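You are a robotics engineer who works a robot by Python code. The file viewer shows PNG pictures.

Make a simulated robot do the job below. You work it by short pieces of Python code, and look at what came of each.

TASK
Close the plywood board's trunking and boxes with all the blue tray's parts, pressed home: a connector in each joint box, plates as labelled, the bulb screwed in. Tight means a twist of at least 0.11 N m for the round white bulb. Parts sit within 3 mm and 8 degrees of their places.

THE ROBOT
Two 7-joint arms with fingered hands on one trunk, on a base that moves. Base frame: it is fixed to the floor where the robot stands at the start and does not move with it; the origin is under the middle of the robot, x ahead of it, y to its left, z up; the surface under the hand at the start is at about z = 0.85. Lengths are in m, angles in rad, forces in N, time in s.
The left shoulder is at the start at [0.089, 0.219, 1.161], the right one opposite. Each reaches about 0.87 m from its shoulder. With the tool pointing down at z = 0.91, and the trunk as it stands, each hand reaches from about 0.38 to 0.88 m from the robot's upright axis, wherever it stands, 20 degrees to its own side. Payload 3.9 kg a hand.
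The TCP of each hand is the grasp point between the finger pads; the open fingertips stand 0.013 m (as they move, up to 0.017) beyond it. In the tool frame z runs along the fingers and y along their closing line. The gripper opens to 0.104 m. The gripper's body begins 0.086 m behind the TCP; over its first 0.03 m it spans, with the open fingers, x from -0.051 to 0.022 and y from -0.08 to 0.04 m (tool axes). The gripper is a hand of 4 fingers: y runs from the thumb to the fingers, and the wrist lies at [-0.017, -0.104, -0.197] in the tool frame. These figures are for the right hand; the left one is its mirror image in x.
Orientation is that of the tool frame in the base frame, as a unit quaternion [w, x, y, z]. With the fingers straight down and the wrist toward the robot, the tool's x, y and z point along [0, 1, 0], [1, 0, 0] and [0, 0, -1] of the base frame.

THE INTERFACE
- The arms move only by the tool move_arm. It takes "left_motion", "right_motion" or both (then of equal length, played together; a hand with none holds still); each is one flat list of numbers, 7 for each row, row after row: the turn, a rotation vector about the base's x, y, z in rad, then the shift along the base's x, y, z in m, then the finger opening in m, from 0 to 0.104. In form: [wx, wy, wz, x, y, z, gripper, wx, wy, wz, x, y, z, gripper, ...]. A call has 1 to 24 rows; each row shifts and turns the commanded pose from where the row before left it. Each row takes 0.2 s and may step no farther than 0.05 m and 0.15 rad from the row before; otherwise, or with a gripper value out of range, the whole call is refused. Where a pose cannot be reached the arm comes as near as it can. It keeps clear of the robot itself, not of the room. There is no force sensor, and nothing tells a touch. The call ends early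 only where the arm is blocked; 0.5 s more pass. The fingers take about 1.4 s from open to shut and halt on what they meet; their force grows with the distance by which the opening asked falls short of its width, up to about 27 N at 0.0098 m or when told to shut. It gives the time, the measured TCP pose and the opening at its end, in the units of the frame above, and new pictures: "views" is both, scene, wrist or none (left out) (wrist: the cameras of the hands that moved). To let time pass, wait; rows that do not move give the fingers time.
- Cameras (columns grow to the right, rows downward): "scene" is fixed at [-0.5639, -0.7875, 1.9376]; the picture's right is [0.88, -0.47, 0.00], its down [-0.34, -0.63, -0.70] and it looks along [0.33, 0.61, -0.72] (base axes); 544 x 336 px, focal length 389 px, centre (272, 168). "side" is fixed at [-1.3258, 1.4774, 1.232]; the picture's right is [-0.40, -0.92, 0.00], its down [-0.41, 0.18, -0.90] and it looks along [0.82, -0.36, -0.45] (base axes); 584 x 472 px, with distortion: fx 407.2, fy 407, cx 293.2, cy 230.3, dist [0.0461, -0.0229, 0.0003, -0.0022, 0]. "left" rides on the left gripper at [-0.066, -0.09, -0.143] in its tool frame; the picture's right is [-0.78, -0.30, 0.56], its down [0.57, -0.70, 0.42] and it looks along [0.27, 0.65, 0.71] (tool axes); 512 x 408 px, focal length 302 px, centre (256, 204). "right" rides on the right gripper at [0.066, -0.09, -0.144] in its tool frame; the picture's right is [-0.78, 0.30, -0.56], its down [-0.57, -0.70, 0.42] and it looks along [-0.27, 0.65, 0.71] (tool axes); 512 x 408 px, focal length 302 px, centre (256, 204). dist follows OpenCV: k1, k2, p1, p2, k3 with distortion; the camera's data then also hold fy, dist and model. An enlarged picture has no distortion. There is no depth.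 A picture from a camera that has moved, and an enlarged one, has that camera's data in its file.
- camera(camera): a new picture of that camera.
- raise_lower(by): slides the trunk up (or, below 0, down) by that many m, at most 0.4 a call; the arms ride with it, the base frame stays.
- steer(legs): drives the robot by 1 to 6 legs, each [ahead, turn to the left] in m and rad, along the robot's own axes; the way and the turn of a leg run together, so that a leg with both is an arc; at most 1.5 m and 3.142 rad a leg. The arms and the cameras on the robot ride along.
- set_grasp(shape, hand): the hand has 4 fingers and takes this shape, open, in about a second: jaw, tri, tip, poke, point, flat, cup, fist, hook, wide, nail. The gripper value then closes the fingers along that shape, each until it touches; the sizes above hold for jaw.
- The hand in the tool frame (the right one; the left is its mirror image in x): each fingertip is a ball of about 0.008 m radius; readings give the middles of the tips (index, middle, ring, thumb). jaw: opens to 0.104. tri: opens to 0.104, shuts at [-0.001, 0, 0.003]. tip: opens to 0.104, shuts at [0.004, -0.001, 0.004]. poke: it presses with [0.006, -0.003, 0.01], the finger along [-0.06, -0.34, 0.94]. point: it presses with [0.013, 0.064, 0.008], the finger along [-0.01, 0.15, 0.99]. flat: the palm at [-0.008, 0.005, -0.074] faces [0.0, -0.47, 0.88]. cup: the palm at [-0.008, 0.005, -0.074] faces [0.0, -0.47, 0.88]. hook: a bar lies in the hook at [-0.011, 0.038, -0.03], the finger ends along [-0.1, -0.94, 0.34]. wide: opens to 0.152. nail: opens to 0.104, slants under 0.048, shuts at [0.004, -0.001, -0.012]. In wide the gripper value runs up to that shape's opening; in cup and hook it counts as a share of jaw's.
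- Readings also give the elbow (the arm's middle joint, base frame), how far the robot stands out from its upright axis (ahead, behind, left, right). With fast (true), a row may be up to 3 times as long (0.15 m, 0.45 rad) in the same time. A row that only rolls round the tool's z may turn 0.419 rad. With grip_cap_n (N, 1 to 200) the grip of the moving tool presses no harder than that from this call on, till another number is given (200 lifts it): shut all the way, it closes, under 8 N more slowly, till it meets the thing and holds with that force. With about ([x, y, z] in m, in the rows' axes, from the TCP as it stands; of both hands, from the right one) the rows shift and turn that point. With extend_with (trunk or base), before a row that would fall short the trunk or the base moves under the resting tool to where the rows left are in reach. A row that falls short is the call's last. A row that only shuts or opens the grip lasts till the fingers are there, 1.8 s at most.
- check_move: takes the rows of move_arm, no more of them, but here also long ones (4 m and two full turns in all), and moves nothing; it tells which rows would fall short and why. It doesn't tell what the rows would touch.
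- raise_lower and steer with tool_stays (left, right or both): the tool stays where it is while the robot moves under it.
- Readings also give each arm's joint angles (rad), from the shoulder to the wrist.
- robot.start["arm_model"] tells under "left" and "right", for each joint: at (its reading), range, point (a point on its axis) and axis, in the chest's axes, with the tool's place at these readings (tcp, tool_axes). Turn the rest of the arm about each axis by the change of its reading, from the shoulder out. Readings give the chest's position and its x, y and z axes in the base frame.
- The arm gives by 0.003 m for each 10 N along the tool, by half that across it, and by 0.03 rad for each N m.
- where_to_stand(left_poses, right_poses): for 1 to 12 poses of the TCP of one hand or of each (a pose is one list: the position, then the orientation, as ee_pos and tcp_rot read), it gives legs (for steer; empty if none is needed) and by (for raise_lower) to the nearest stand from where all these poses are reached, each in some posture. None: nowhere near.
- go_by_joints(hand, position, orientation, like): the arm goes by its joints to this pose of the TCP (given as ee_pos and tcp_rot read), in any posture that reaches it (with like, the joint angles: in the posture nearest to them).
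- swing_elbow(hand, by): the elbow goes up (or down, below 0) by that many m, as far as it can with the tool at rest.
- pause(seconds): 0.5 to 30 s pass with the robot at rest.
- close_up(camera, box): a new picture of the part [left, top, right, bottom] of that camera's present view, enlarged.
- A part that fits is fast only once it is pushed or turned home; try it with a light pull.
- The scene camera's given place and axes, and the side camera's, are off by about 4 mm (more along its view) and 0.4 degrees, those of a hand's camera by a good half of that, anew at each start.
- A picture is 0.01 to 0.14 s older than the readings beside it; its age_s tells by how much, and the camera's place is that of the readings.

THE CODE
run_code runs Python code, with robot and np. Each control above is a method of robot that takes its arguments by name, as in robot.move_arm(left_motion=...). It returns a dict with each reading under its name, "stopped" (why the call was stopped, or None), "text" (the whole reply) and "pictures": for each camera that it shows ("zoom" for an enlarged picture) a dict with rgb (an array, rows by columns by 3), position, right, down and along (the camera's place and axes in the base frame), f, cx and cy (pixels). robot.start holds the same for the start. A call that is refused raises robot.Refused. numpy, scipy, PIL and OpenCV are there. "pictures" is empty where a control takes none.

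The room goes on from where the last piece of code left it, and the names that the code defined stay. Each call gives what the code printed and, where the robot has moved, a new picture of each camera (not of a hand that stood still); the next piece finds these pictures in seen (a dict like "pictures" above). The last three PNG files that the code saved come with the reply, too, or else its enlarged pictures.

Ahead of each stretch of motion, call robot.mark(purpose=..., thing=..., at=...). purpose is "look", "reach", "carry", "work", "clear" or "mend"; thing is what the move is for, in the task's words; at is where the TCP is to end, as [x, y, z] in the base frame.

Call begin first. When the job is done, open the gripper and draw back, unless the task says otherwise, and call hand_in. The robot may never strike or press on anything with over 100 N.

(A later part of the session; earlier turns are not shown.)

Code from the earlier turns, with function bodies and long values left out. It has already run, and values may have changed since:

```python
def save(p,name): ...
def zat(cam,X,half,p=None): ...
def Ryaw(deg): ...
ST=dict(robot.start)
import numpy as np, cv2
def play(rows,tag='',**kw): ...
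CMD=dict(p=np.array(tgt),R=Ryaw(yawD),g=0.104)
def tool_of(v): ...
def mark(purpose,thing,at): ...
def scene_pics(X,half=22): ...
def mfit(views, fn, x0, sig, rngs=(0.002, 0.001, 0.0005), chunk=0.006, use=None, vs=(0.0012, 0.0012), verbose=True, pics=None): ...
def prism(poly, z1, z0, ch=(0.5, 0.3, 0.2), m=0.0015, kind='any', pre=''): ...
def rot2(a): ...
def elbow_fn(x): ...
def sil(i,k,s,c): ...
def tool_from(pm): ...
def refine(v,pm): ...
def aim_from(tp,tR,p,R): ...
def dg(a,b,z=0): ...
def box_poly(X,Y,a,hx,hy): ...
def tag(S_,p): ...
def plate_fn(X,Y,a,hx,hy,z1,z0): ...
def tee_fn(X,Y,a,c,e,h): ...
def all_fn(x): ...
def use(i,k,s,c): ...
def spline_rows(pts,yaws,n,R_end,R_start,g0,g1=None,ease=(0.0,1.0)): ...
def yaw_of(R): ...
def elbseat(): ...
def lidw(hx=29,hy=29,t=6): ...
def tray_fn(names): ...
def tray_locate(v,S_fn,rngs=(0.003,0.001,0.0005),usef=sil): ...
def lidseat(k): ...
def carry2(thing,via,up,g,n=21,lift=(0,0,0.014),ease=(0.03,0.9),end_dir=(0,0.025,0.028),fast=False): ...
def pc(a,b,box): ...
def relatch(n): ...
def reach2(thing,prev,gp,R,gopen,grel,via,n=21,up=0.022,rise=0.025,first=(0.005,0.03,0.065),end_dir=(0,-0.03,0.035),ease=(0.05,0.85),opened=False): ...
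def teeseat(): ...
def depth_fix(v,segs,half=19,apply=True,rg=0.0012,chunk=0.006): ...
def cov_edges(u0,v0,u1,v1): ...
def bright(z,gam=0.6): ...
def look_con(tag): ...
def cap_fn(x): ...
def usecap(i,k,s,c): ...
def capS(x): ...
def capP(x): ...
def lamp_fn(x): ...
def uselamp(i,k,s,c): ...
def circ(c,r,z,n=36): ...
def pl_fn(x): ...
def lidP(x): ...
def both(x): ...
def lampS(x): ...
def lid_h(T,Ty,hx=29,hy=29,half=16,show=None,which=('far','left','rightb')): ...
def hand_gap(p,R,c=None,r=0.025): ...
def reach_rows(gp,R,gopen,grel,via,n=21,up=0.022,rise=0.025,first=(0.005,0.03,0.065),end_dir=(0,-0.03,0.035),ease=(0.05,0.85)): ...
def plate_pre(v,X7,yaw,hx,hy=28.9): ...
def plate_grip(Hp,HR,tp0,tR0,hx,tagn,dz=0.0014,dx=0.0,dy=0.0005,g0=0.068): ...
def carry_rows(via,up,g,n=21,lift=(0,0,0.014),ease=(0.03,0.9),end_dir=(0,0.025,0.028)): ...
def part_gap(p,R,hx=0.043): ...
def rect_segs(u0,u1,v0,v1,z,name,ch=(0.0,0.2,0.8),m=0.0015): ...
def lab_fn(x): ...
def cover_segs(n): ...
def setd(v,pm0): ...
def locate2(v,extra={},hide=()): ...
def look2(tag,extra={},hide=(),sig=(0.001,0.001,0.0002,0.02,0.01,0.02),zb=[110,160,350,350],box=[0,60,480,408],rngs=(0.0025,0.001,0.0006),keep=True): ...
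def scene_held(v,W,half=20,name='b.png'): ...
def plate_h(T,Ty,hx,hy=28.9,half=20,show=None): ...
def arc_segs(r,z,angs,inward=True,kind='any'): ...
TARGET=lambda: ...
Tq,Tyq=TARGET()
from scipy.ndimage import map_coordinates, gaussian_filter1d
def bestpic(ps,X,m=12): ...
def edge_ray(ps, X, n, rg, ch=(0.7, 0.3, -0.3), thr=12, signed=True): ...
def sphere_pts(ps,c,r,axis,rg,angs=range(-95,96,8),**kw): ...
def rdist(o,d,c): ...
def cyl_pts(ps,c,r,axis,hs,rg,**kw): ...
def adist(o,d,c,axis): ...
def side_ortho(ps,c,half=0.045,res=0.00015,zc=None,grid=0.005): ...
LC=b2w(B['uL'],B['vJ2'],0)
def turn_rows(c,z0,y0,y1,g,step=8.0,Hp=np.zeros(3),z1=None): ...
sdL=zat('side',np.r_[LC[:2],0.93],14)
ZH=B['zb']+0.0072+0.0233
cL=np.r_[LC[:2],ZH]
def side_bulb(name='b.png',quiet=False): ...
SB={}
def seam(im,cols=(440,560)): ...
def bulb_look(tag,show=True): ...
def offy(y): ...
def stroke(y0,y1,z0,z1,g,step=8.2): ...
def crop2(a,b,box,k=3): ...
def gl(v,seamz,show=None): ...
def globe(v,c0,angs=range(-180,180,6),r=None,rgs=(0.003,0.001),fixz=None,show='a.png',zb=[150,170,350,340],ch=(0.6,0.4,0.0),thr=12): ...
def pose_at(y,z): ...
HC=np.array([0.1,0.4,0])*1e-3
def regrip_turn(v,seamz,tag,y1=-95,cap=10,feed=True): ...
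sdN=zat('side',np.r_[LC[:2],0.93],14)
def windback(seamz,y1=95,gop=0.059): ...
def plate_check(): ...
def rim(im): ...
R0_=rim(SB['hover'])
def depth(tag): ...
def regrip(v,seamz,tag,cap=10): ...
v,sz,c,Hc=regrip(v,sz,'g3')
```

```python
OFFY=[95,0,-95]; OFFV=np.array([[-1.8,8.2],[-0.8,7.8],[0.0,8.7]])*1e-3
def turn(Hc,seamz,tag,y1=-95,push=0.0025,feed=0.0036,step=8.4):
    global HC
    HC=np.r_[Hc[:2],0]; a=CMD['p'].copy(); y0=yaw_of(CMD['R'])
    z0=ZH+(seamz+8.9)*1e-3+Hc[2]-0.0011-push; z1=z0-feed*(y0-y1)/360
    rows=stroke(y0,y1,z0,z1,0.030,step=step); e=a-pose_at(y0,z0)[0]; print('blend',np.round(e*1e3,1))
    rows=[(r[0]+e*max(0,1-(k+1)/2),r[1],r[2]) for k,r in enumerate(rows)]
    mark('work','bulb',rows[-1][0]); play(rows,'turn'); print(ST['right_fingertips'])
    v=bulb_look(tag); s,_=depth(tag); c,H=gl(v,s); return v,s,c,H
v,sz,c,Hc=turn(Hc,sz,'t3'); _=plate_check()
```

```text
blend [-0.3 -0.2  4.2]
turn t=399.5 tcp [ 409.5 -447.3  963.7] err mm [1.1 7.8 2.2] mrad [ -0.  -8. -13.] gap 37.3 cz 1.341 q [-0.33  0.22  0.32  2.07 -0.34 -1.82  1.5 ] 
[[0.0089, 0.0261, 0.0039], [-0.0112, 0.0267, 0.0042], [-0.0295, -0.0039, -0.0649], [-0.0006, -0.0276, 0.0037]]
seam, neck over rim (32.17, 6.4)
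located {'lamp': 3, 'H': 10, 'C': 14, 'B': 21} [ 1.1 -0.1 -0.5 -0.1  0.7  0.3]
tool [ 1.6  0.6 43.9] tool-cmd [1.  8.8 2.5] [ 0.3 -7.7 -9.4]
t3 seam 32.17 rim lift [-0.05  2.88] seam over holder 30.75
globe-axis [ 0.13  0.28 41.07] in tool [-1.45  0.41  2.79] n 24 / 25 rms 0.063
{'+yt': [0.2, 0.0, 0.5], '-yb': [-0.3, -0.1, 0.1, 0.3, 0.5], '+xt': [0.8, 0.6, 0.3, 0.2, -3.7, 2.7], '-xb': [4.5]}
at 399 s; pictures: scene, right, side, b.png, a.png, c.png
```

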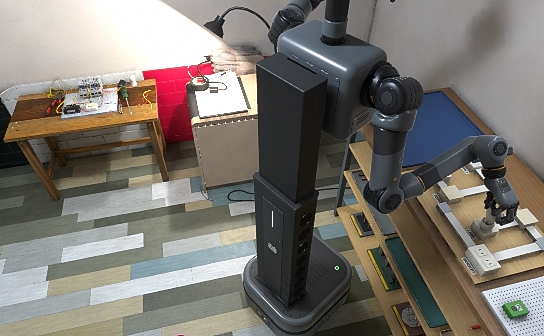

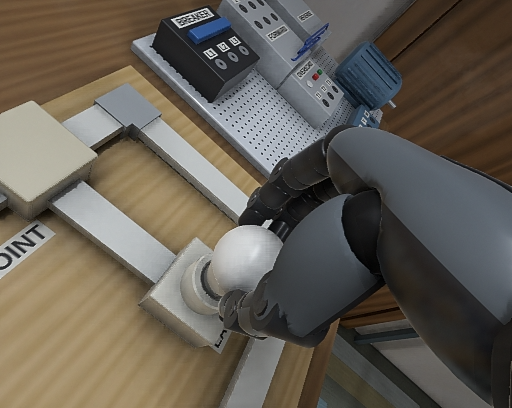

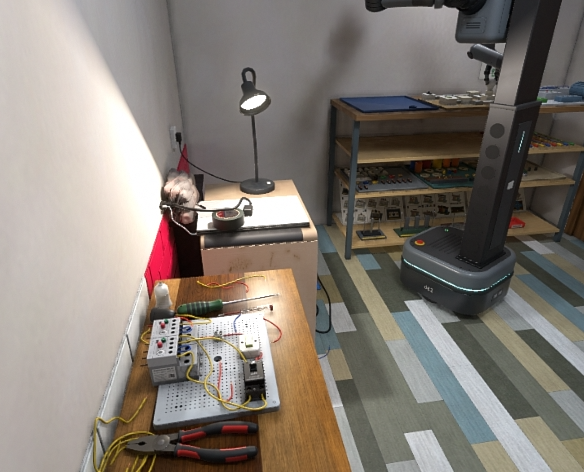

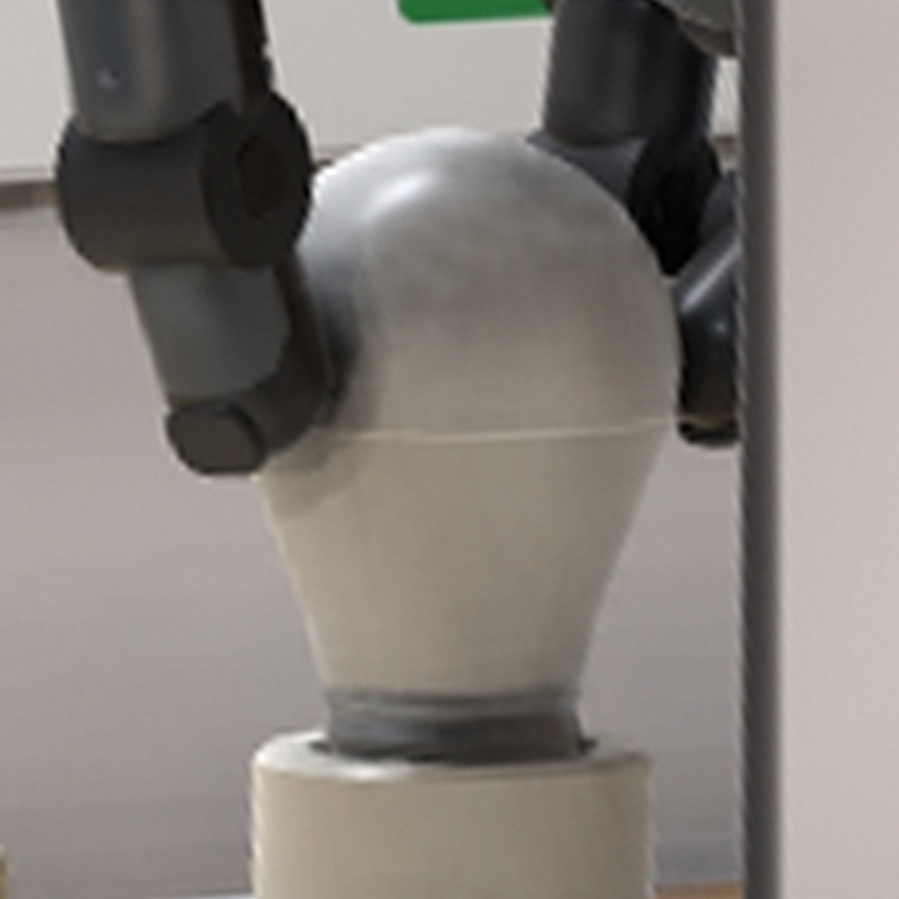

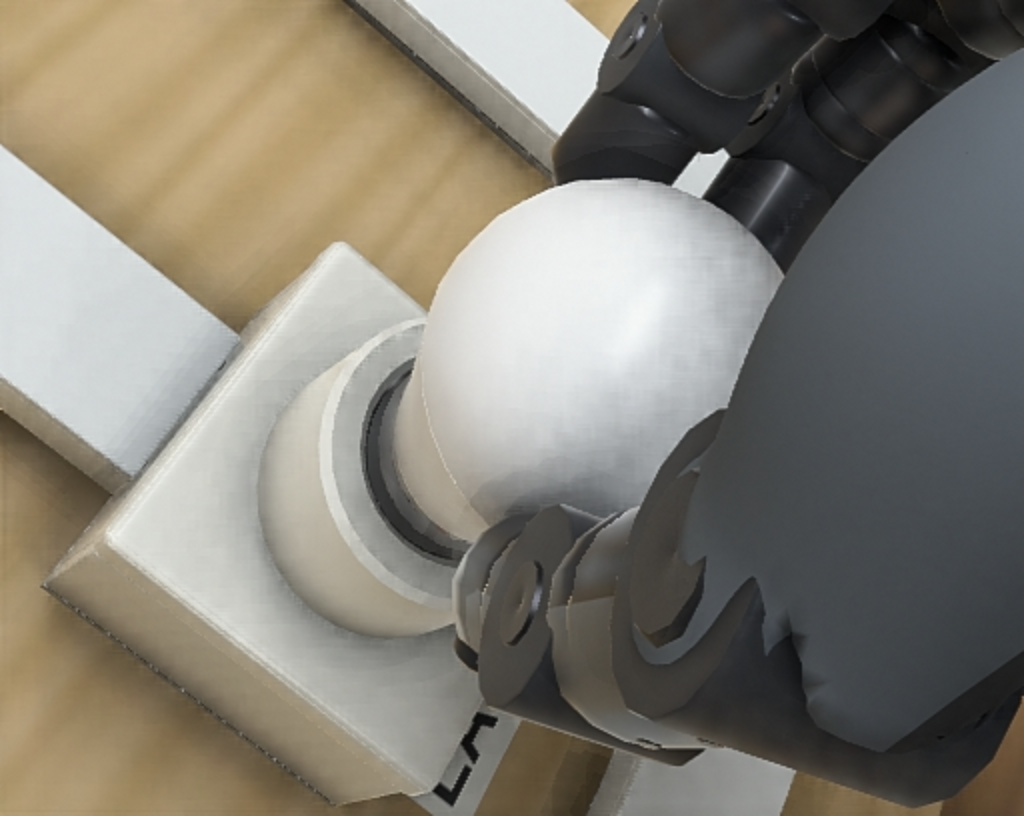

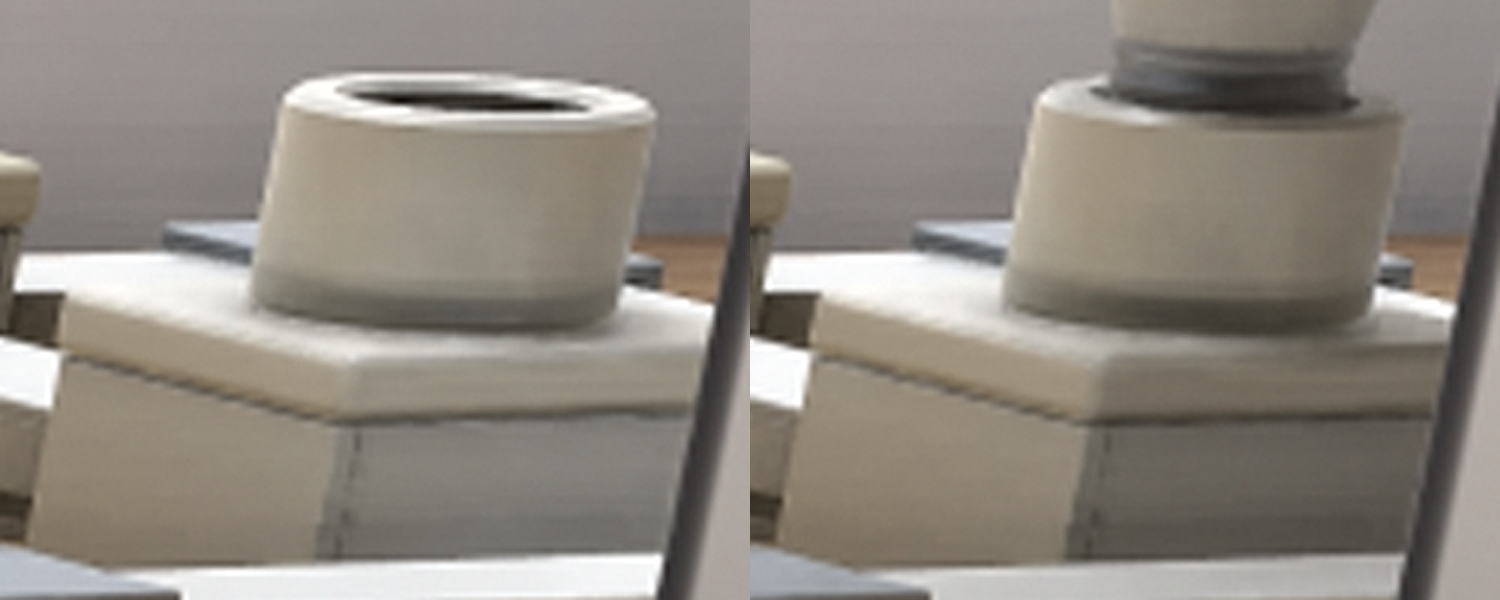

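```python
import inspect
windback(sz)
v=bulb_look('b3'); sz=seam(SB['b3'])[0]; depth('b3'); _=plate_check()
```

```text
back t=403.8 tcp [ 408.2 -448.6  962.9] err mm [ 0.7  6.9 -0.8] mrad [-0.  2. -3.] gap 52.7 cz 1.342 q [-0.58  1.08  0.46  1.68  1.83 -1.57 -1.7 ] 
seam, neck over rim (32.21, 6.7)
located {'sw': 11, 'j1': 13, 'lamp': 10, 'H': 29, 'C': 12, 'B': 6} [-0.3  1.   1.8  0.9 -1.  -0. ]
tool [-1.  -0.9 43.2] tool-cmd [-0.6  7.8 -0.3] [ 2.9  2.8 -2.8]
b3 seam 32.21 rim lift [-0.07 -0.04] seam over holder 32.27
{'+yt': [-0.1, -1.5, 2.5, 1.9], '-yb': [-0.2, -0.2, -0.2], '+xt': [0.4, 0.2, 0.1, 0.0, -0.4, 3.9], '-xb': []}
at 404 s; pictures: scene, right, side, b.png, a.png, c.png
```

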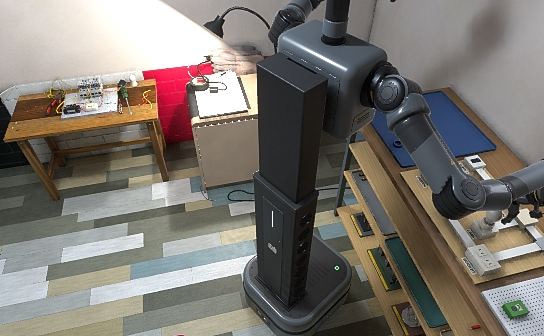

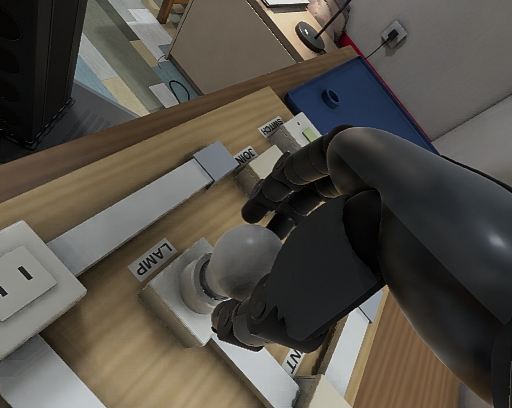

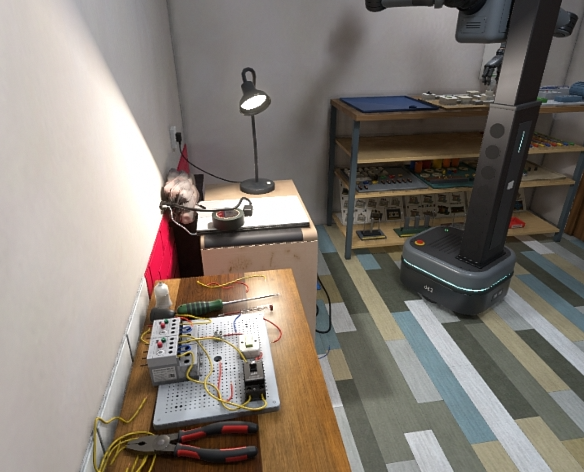

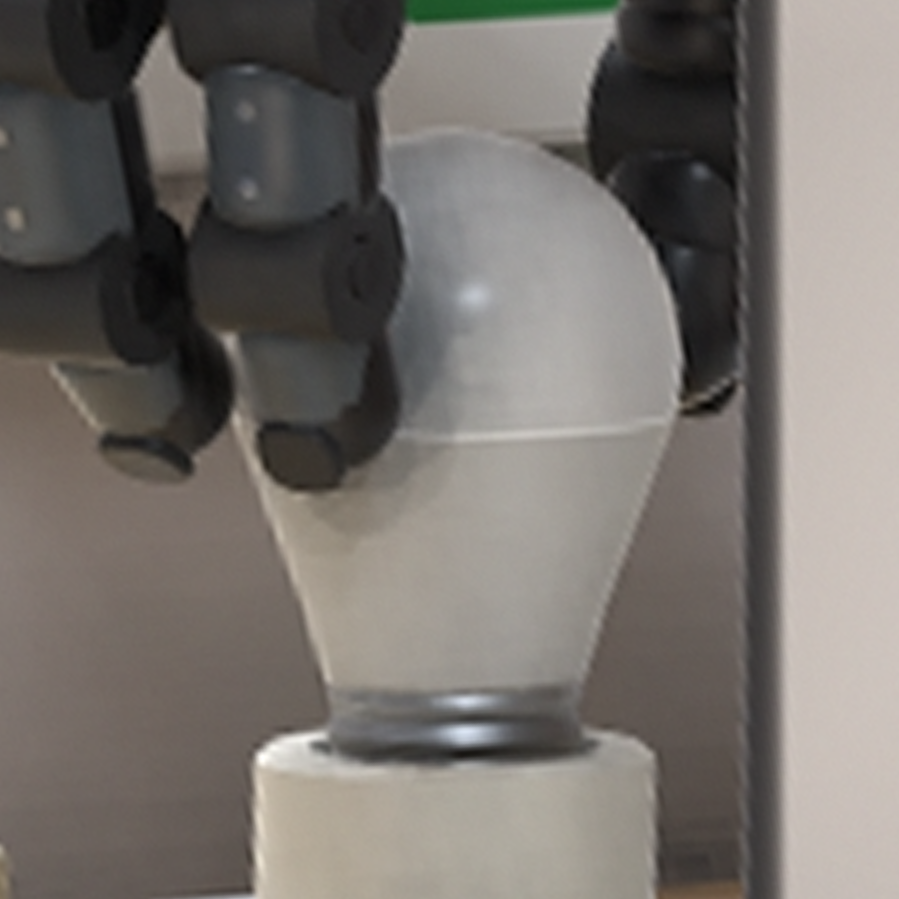

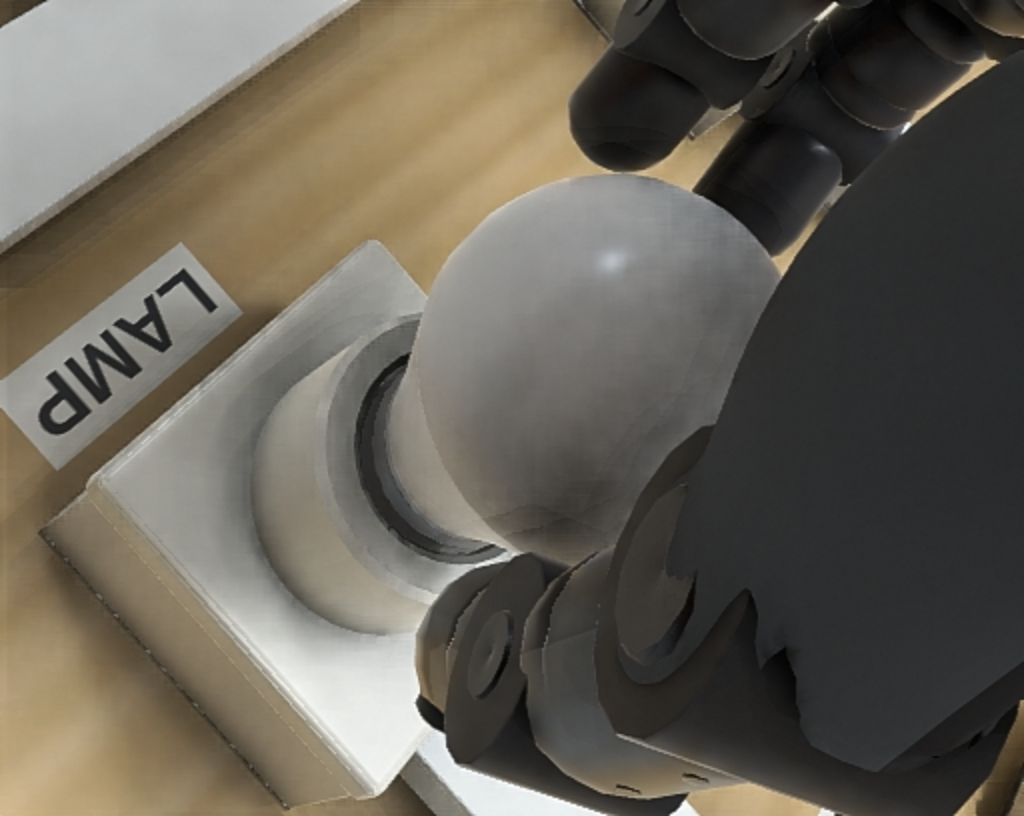

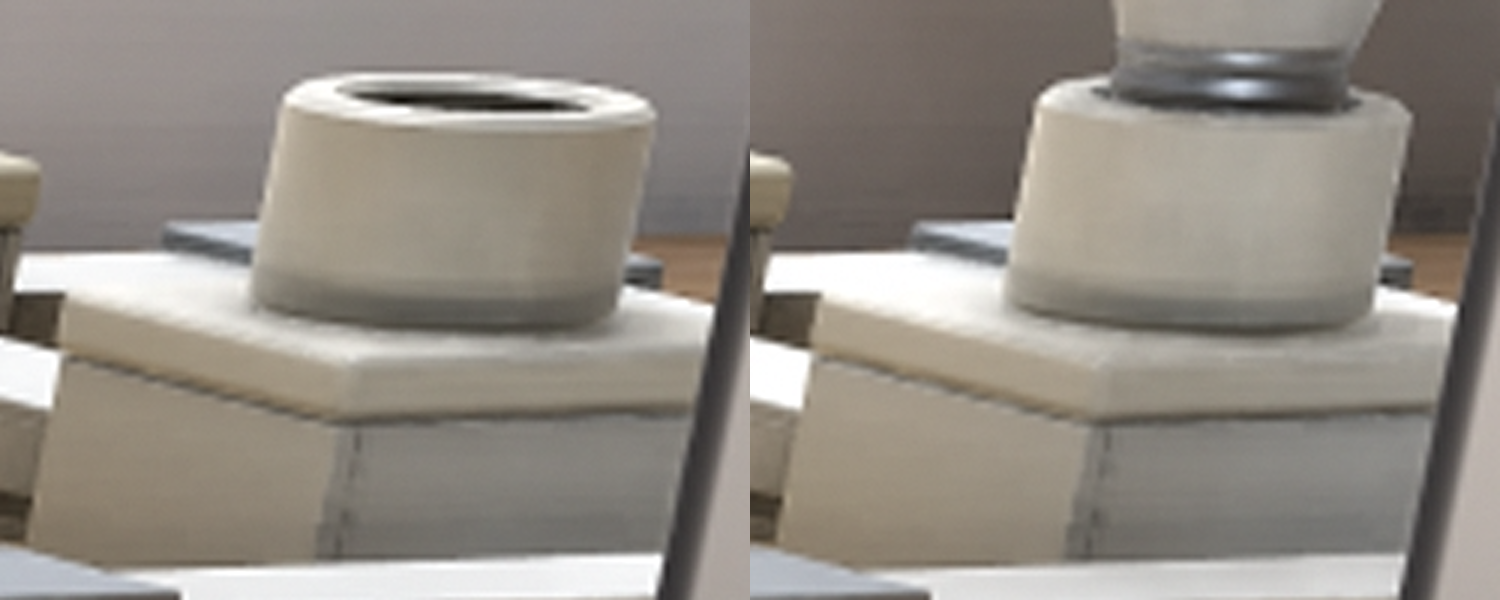

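```python
v,sz,c,Hc=regrip(v,sz,'g4')
print(sz,np.round((c-cL)*1e3,1),np.round(Hc*1e3,1))
```

```text
globe-axis [-0.63 -0.87 41.11] in tool [-0.38  0.03  2.12] n 22 / 26 rms 0.06
shift [ 0.  -0.1  1.5]
grip t=405.3 tcp [ 407.  -450.2  965.5] err mm [-0.5  5.5  0.3] mrad [-0.  2. -5.] gap 38.0 cz 1.342 q [-0.58  1.08  0.46  1.68  1.83 -1.57 -1.7 ] 
[[0.0083, 0.0264, 0.0043], [-0.0106, 0.026, 0.0041], [-0.0302, -0.0064, -0.059], [0.0003, -0.0277, 0.0031]]
seam, neck over rim (32.32, 6.9)
located {'sw': 9, 'j1': 12, 'lamp': 11, 'H': 25, 'C': 13, 'B': 5} [-0.2  0.8  0.5  0.  -0.3  1. ]
tool [-1.4 -1.3 44. ] tool-cmd [-1.1  7.6 -1. ] [ 1.5  3.6 -7. ]
g4 seam 32.32 rim lift [-0.02  0.02] seam over holder 32.32
globe-axis [-0.74 -1.21 41.22] in tool [-0.71  0.02  2.8 ] n 24 / 26 rms 0.056
32.32 [-0.7 -1.2 41.2] [-0.7  0.   2.8]
at 405 s; pictures: scene, right, side, b.png, a.png
```

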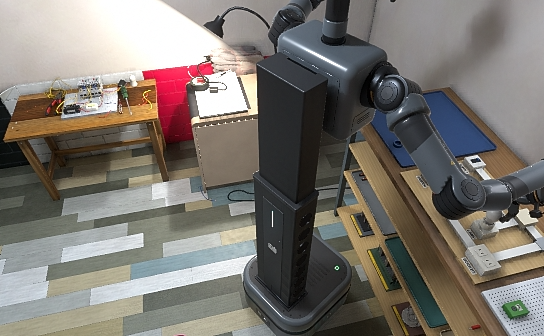

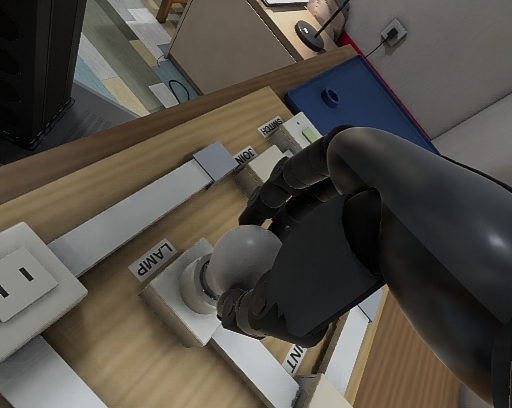

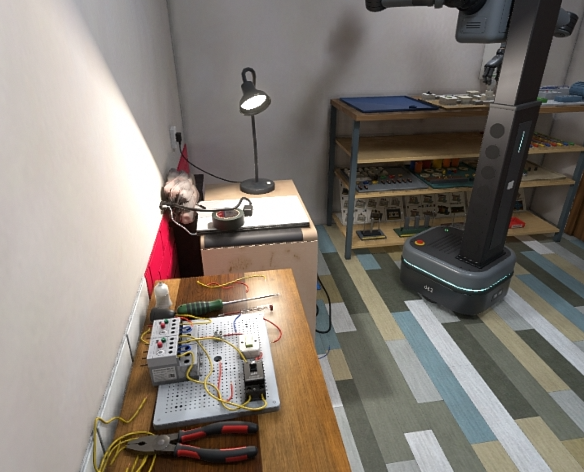

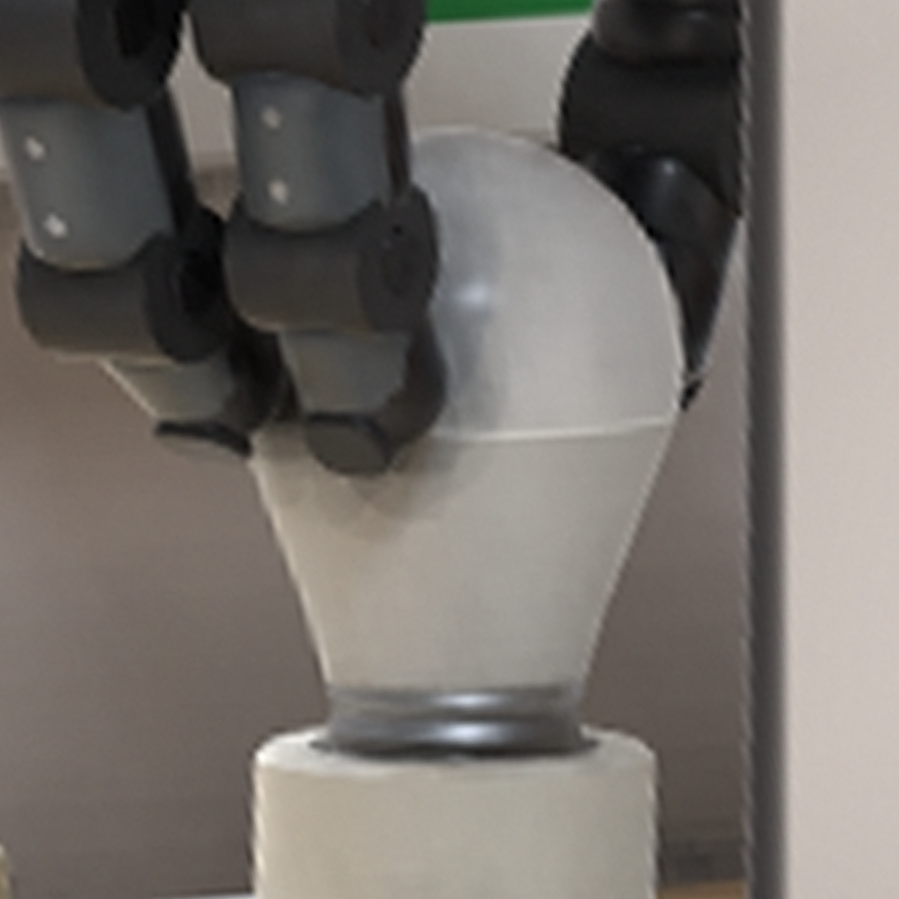

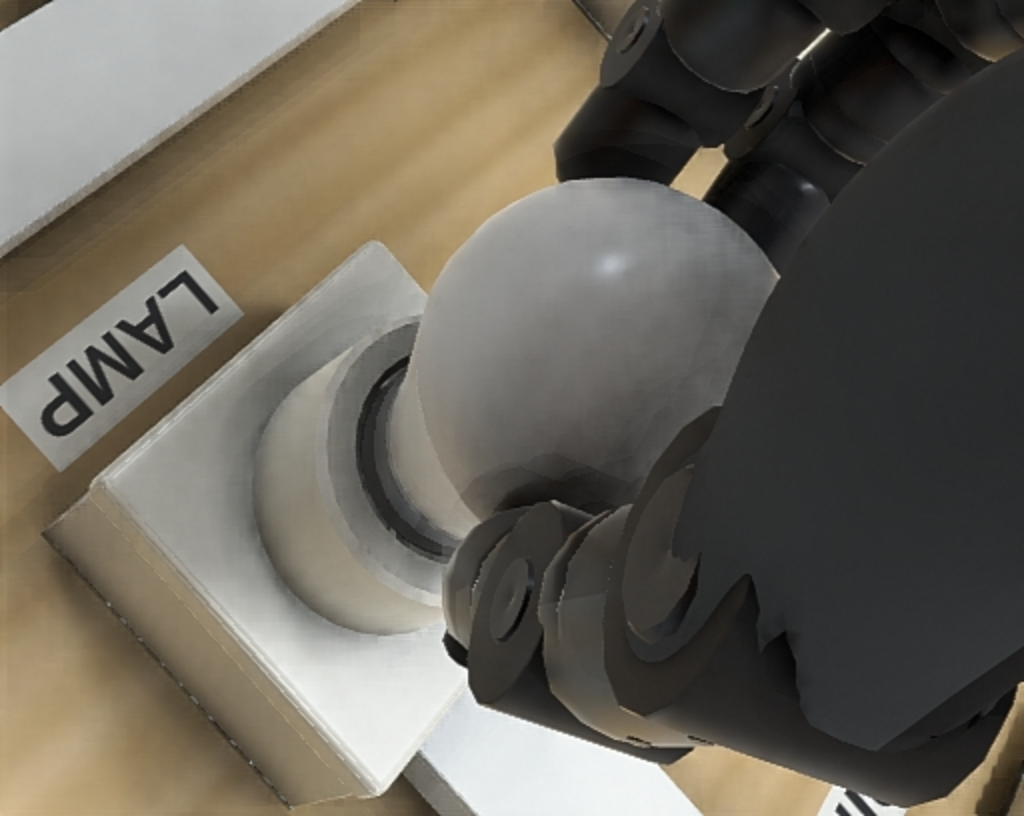

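```python
v,sz,c,Hc=turn(Hc,sz,'t4',y1=-95,push=0.0025)
print(sz,np.round((c-cL)*1e3,1),np.round(Hc*1e3,1))
```

```text
blend [-1.5 -0.6  4.6]
turn t=410.4 tcp [ 409.3 -447.8  962.2] err mm [0.8 7.8 3.6] mrad [ 4. -6. -7.] gap 37.4 cz 1.342 q [-0.34  0.22  0.32  2.06 -0.33 -1.81  1.51] 
[[0.0087, 0.0264, 0.0037], [-0.0102, 0.0256, 0.0041], [-0.0301, -0.0048, -0.0635], [0.0002, -0.0292, 0.0023]]
seam, neck over rim (30.21, 4.5)
located {'lamp': 3, 'H': 9, 'C': 18, 'B': 18} [ 0.1  0.7  0.1 -0.7  0.6  0.2]
tool [ 1.1 -0.2 41.8] tool-cmd [0.4 8.5 3.3] [ 1.2 -8.3 -7.8]
t4 seam 30.21 rim lift [-0.03  2.34] seam over holder 29.05
globe-axis [ 0.3   0.31 39.11] in tool [-0.85 -0.42  2.66] n 24 / 25 rms 0.06
30.21 [ 0.3  0.3 39.1] [-0.8 -0.4  2.7]
at 410 s; pictures: scene, right, side, b.png, a.png
```

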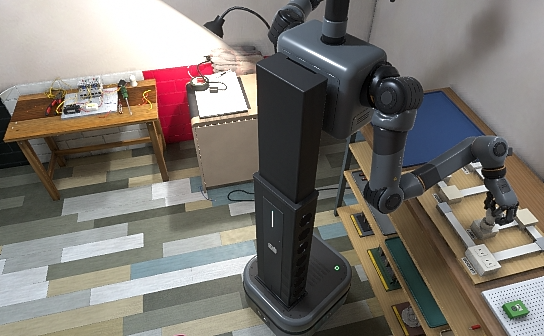

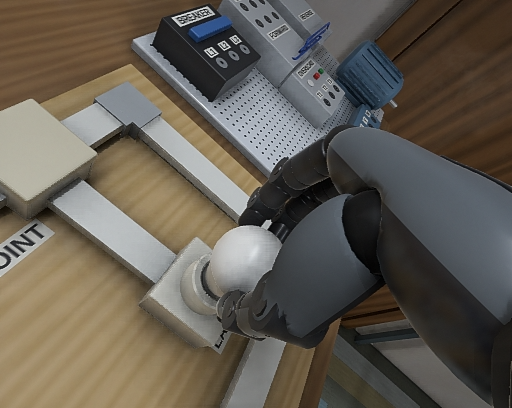

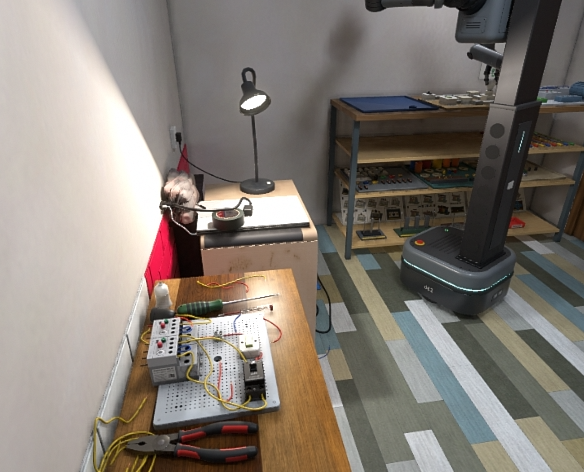

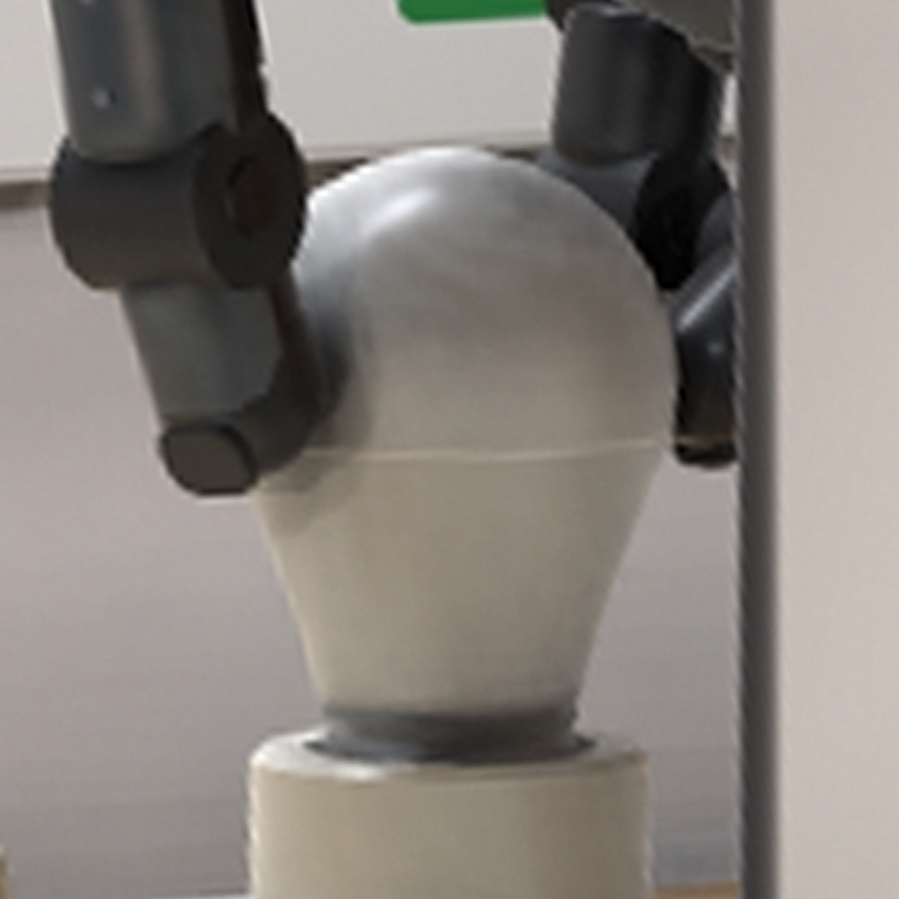

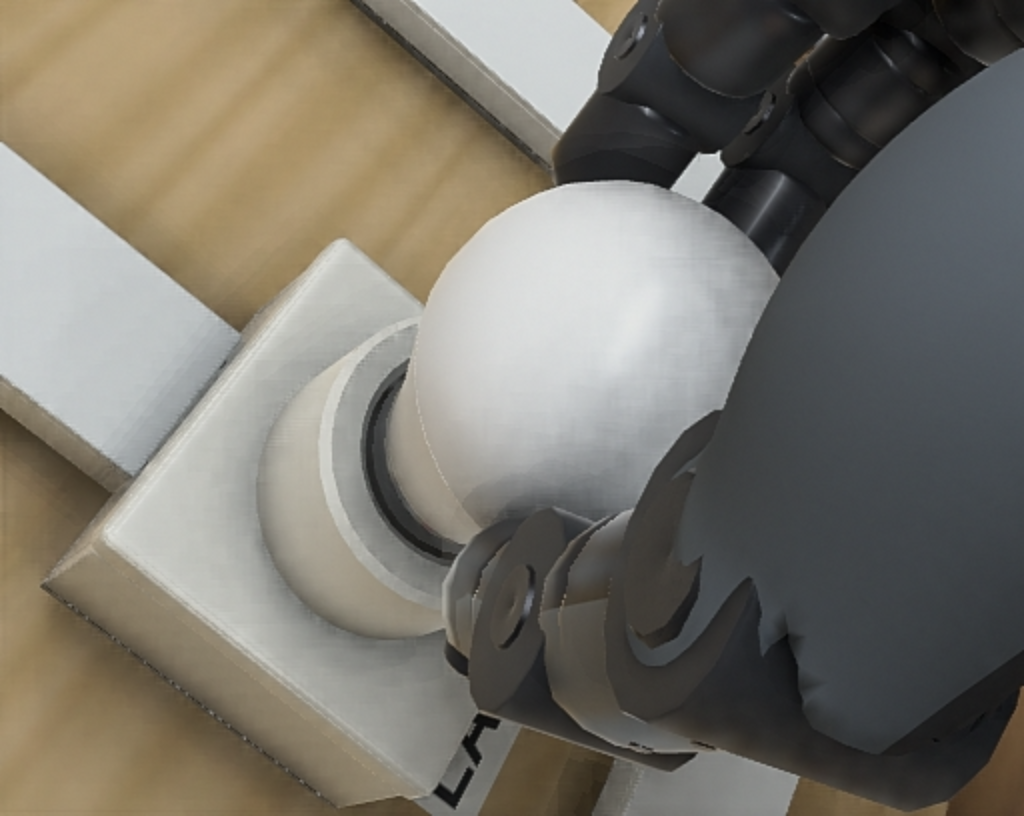

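```python
windback(sz)
v=bulb_look('b4'); sz=seam(SB['b4'])[0]; depth('b4'); _=plate_check()
```

```text
back t=414.7 tcp [ 406.4 -448.7  962. ] err mm [-1.1  6.8  0.3] mrad [-4.  8. -3.] gap 52.9 cz 1.342 q [-0.58  1.1   0.44  1.68  1.84 -1.55 -1.7 ] 
seam, neck over rim (30.24, 5.2)
located {'sw': 13, 'j1': 12, 'lamp': 10, 'H': 27, 'C': 13, 'B': 6} [-0.1 -0.2 -0.5  0.2 -0.6  0.3]
tool [-1.3 -1.2 41.5] tool-cmd [-1.   7.5 -0.1] [-3.1 10.2 -3.8]
b4 seam 30.24 rim lift [-0.03 -0.16] seam over holder 30.33
{'+yt': [0.1, 0.5, 0.1], '-yb': [1.5, -0.0, 0.3, -0.2], '+xt': [1.2, 0.9, 0.6, 0.4, 0.4], '-xb': []}
at 415 s; pictures: scene, right, side, b.png, a.png, c.png
```

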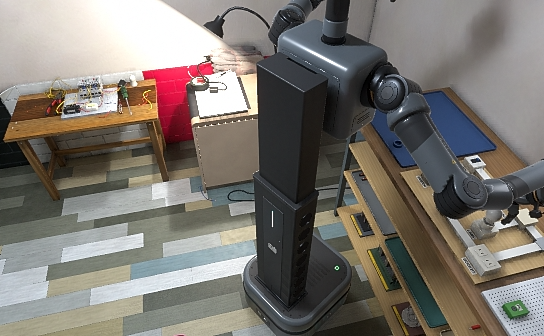

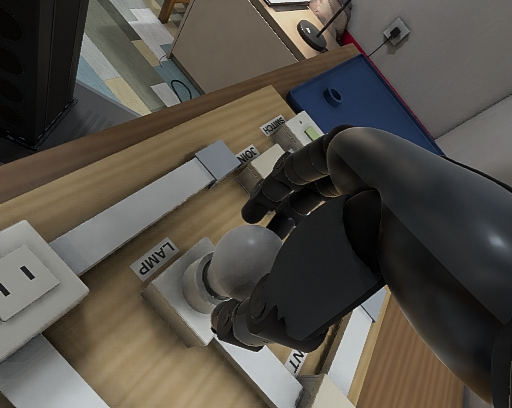

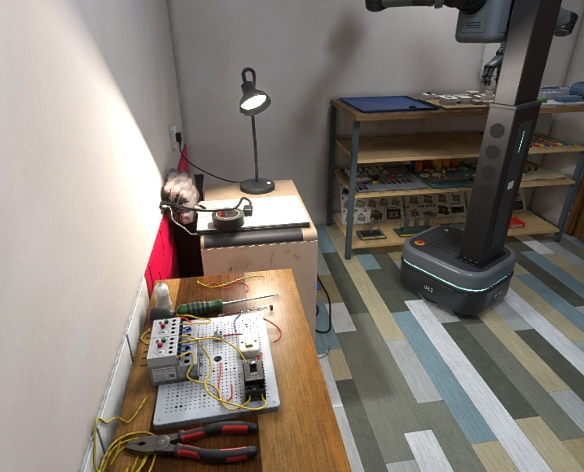

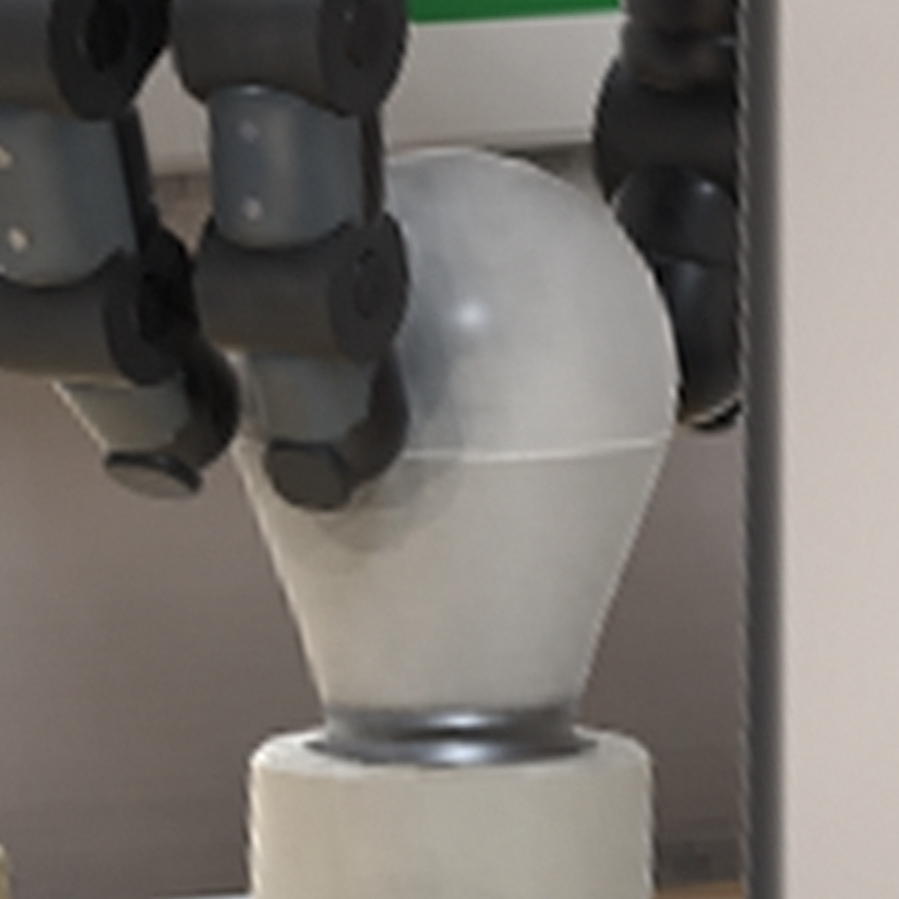

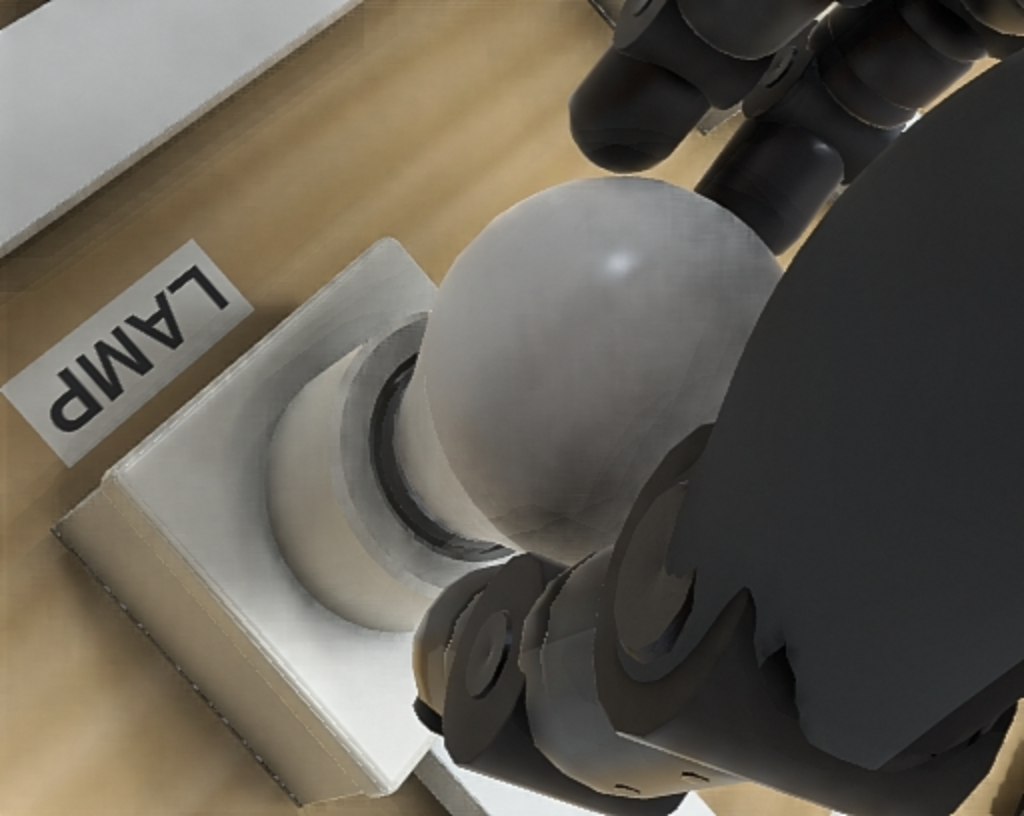

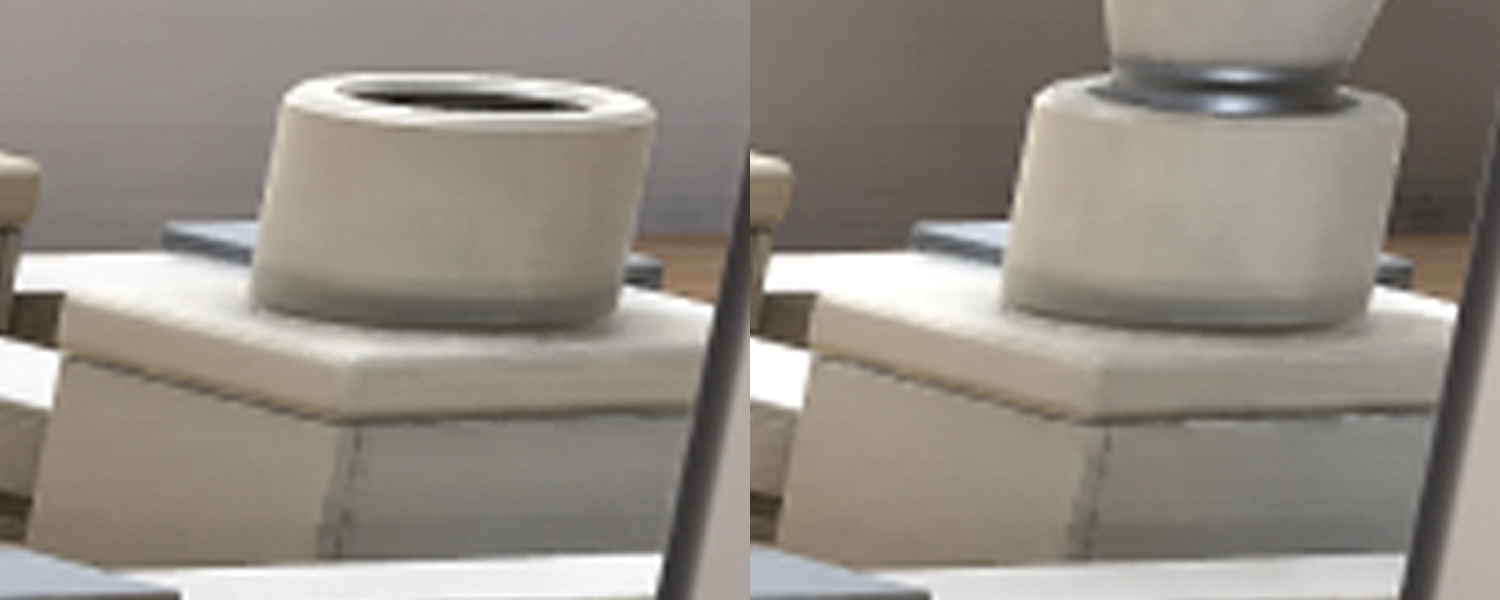

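```python
v,sz,c,Hc=regrip(v,sz,'g5')
print(sz,np.round((c-cL)*1e3,1),np.round(Hc*1e3,1))
if np.linalg.norm(Hc[:2])<0.0015 and 0.0015<Hc[2]<0.004:
    v,sz,c,Hc=turn(Hc,sz,'t5a',y1=0,push=0.0025)
    print(sz,np.round((c-cL)*1e3,1),np.round(Hc*1e3,1))
```

```text
globe-axis [-0.08 -0.62 39.14] in tool [-1.32  0.51  2.33] n 18 / 25 rms 0.051
shift [0.7 0.3 1.3]
grip t=416.2 tcp [ 407.4 -448.9  964.3] err mm [-0.8  6.3  1.3] mrad [-4.  8. -7.] gap 37.3 cz 1.342 q [-0.58  1.1   0.44  1.68  1.84 -1.55 -1.7 ] 
[[0.0089, 0.0276, 0.0039], [-0.0119, 0.0259, 0.0039], [-0.0303, -0.0073, -0.0607], [-0.0002, -0.0281, 0.0026]]
seam, neck over rim (30.64, 5.2)
located {'sw': 12, 'j1': 10, 'lamp': 10, 'H': 27, 'C': 12, 'B': 6} [-0.4 -0.2  1.1  1.  -1.   0.1]
tool [-1.  -0.5 42.6] tool-cmd [-1.3  7.9 -0.2] [-3.   9.  -7.7]
g5 seam 30.64 rim lift [ 0.02 -0.01] seam over holder 30.64
globe-axis [-0.16 -1.34 39.54] in tool [-0.76 -0.9   3.1 ] n 23 / 25 rms 0.04
30.64 [-0.2 -1.3 39.5] [-0.8 -0.9  3.1]
blend [-0.6 -1.   3.8]
turn t=419.1 tcp [ 409.3 -446.6  961.9] err mm [-0.2  7.3  3.7] mrad [ 4.  1. -8.] gap 37.6 cz 1.341 q [-0.87  0.59  0.5   2.2   0.82 -0.88  0.06] 
[[0.0094, 0.0259, 0.0048], [-0.0106, 0.0256, 0.0036], [-0.03, -0.0052, -0.0642], [-0.0011, -0.0281, 0.0025]]
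seam, neck over rim (29.33, 4.0)
located {'lamp': 8, 'H': 21, 'C': 5, 'B': 12} [ 0.2 -0.2  0.2 -1.7  1.4  0.1]
tool [ 0.5  1.2 40.5] tool-cmd [-1.2  8.3  2.4] [ 5.8 -1.5 -7.2]
t5a seam 29.33 rim lift [-0.09 -0.25] seam over holder 29.5
globe-axis [-0.49  0.14 38.23] in tool [-1.11 -1.    2.25] n 23 / 25 rms 0.05
29.33 [-0.5  0.1 38.2] [-1.1 -1.   2.3]
at 419 s; pictures: scene, right, side, b.png, a.png
```

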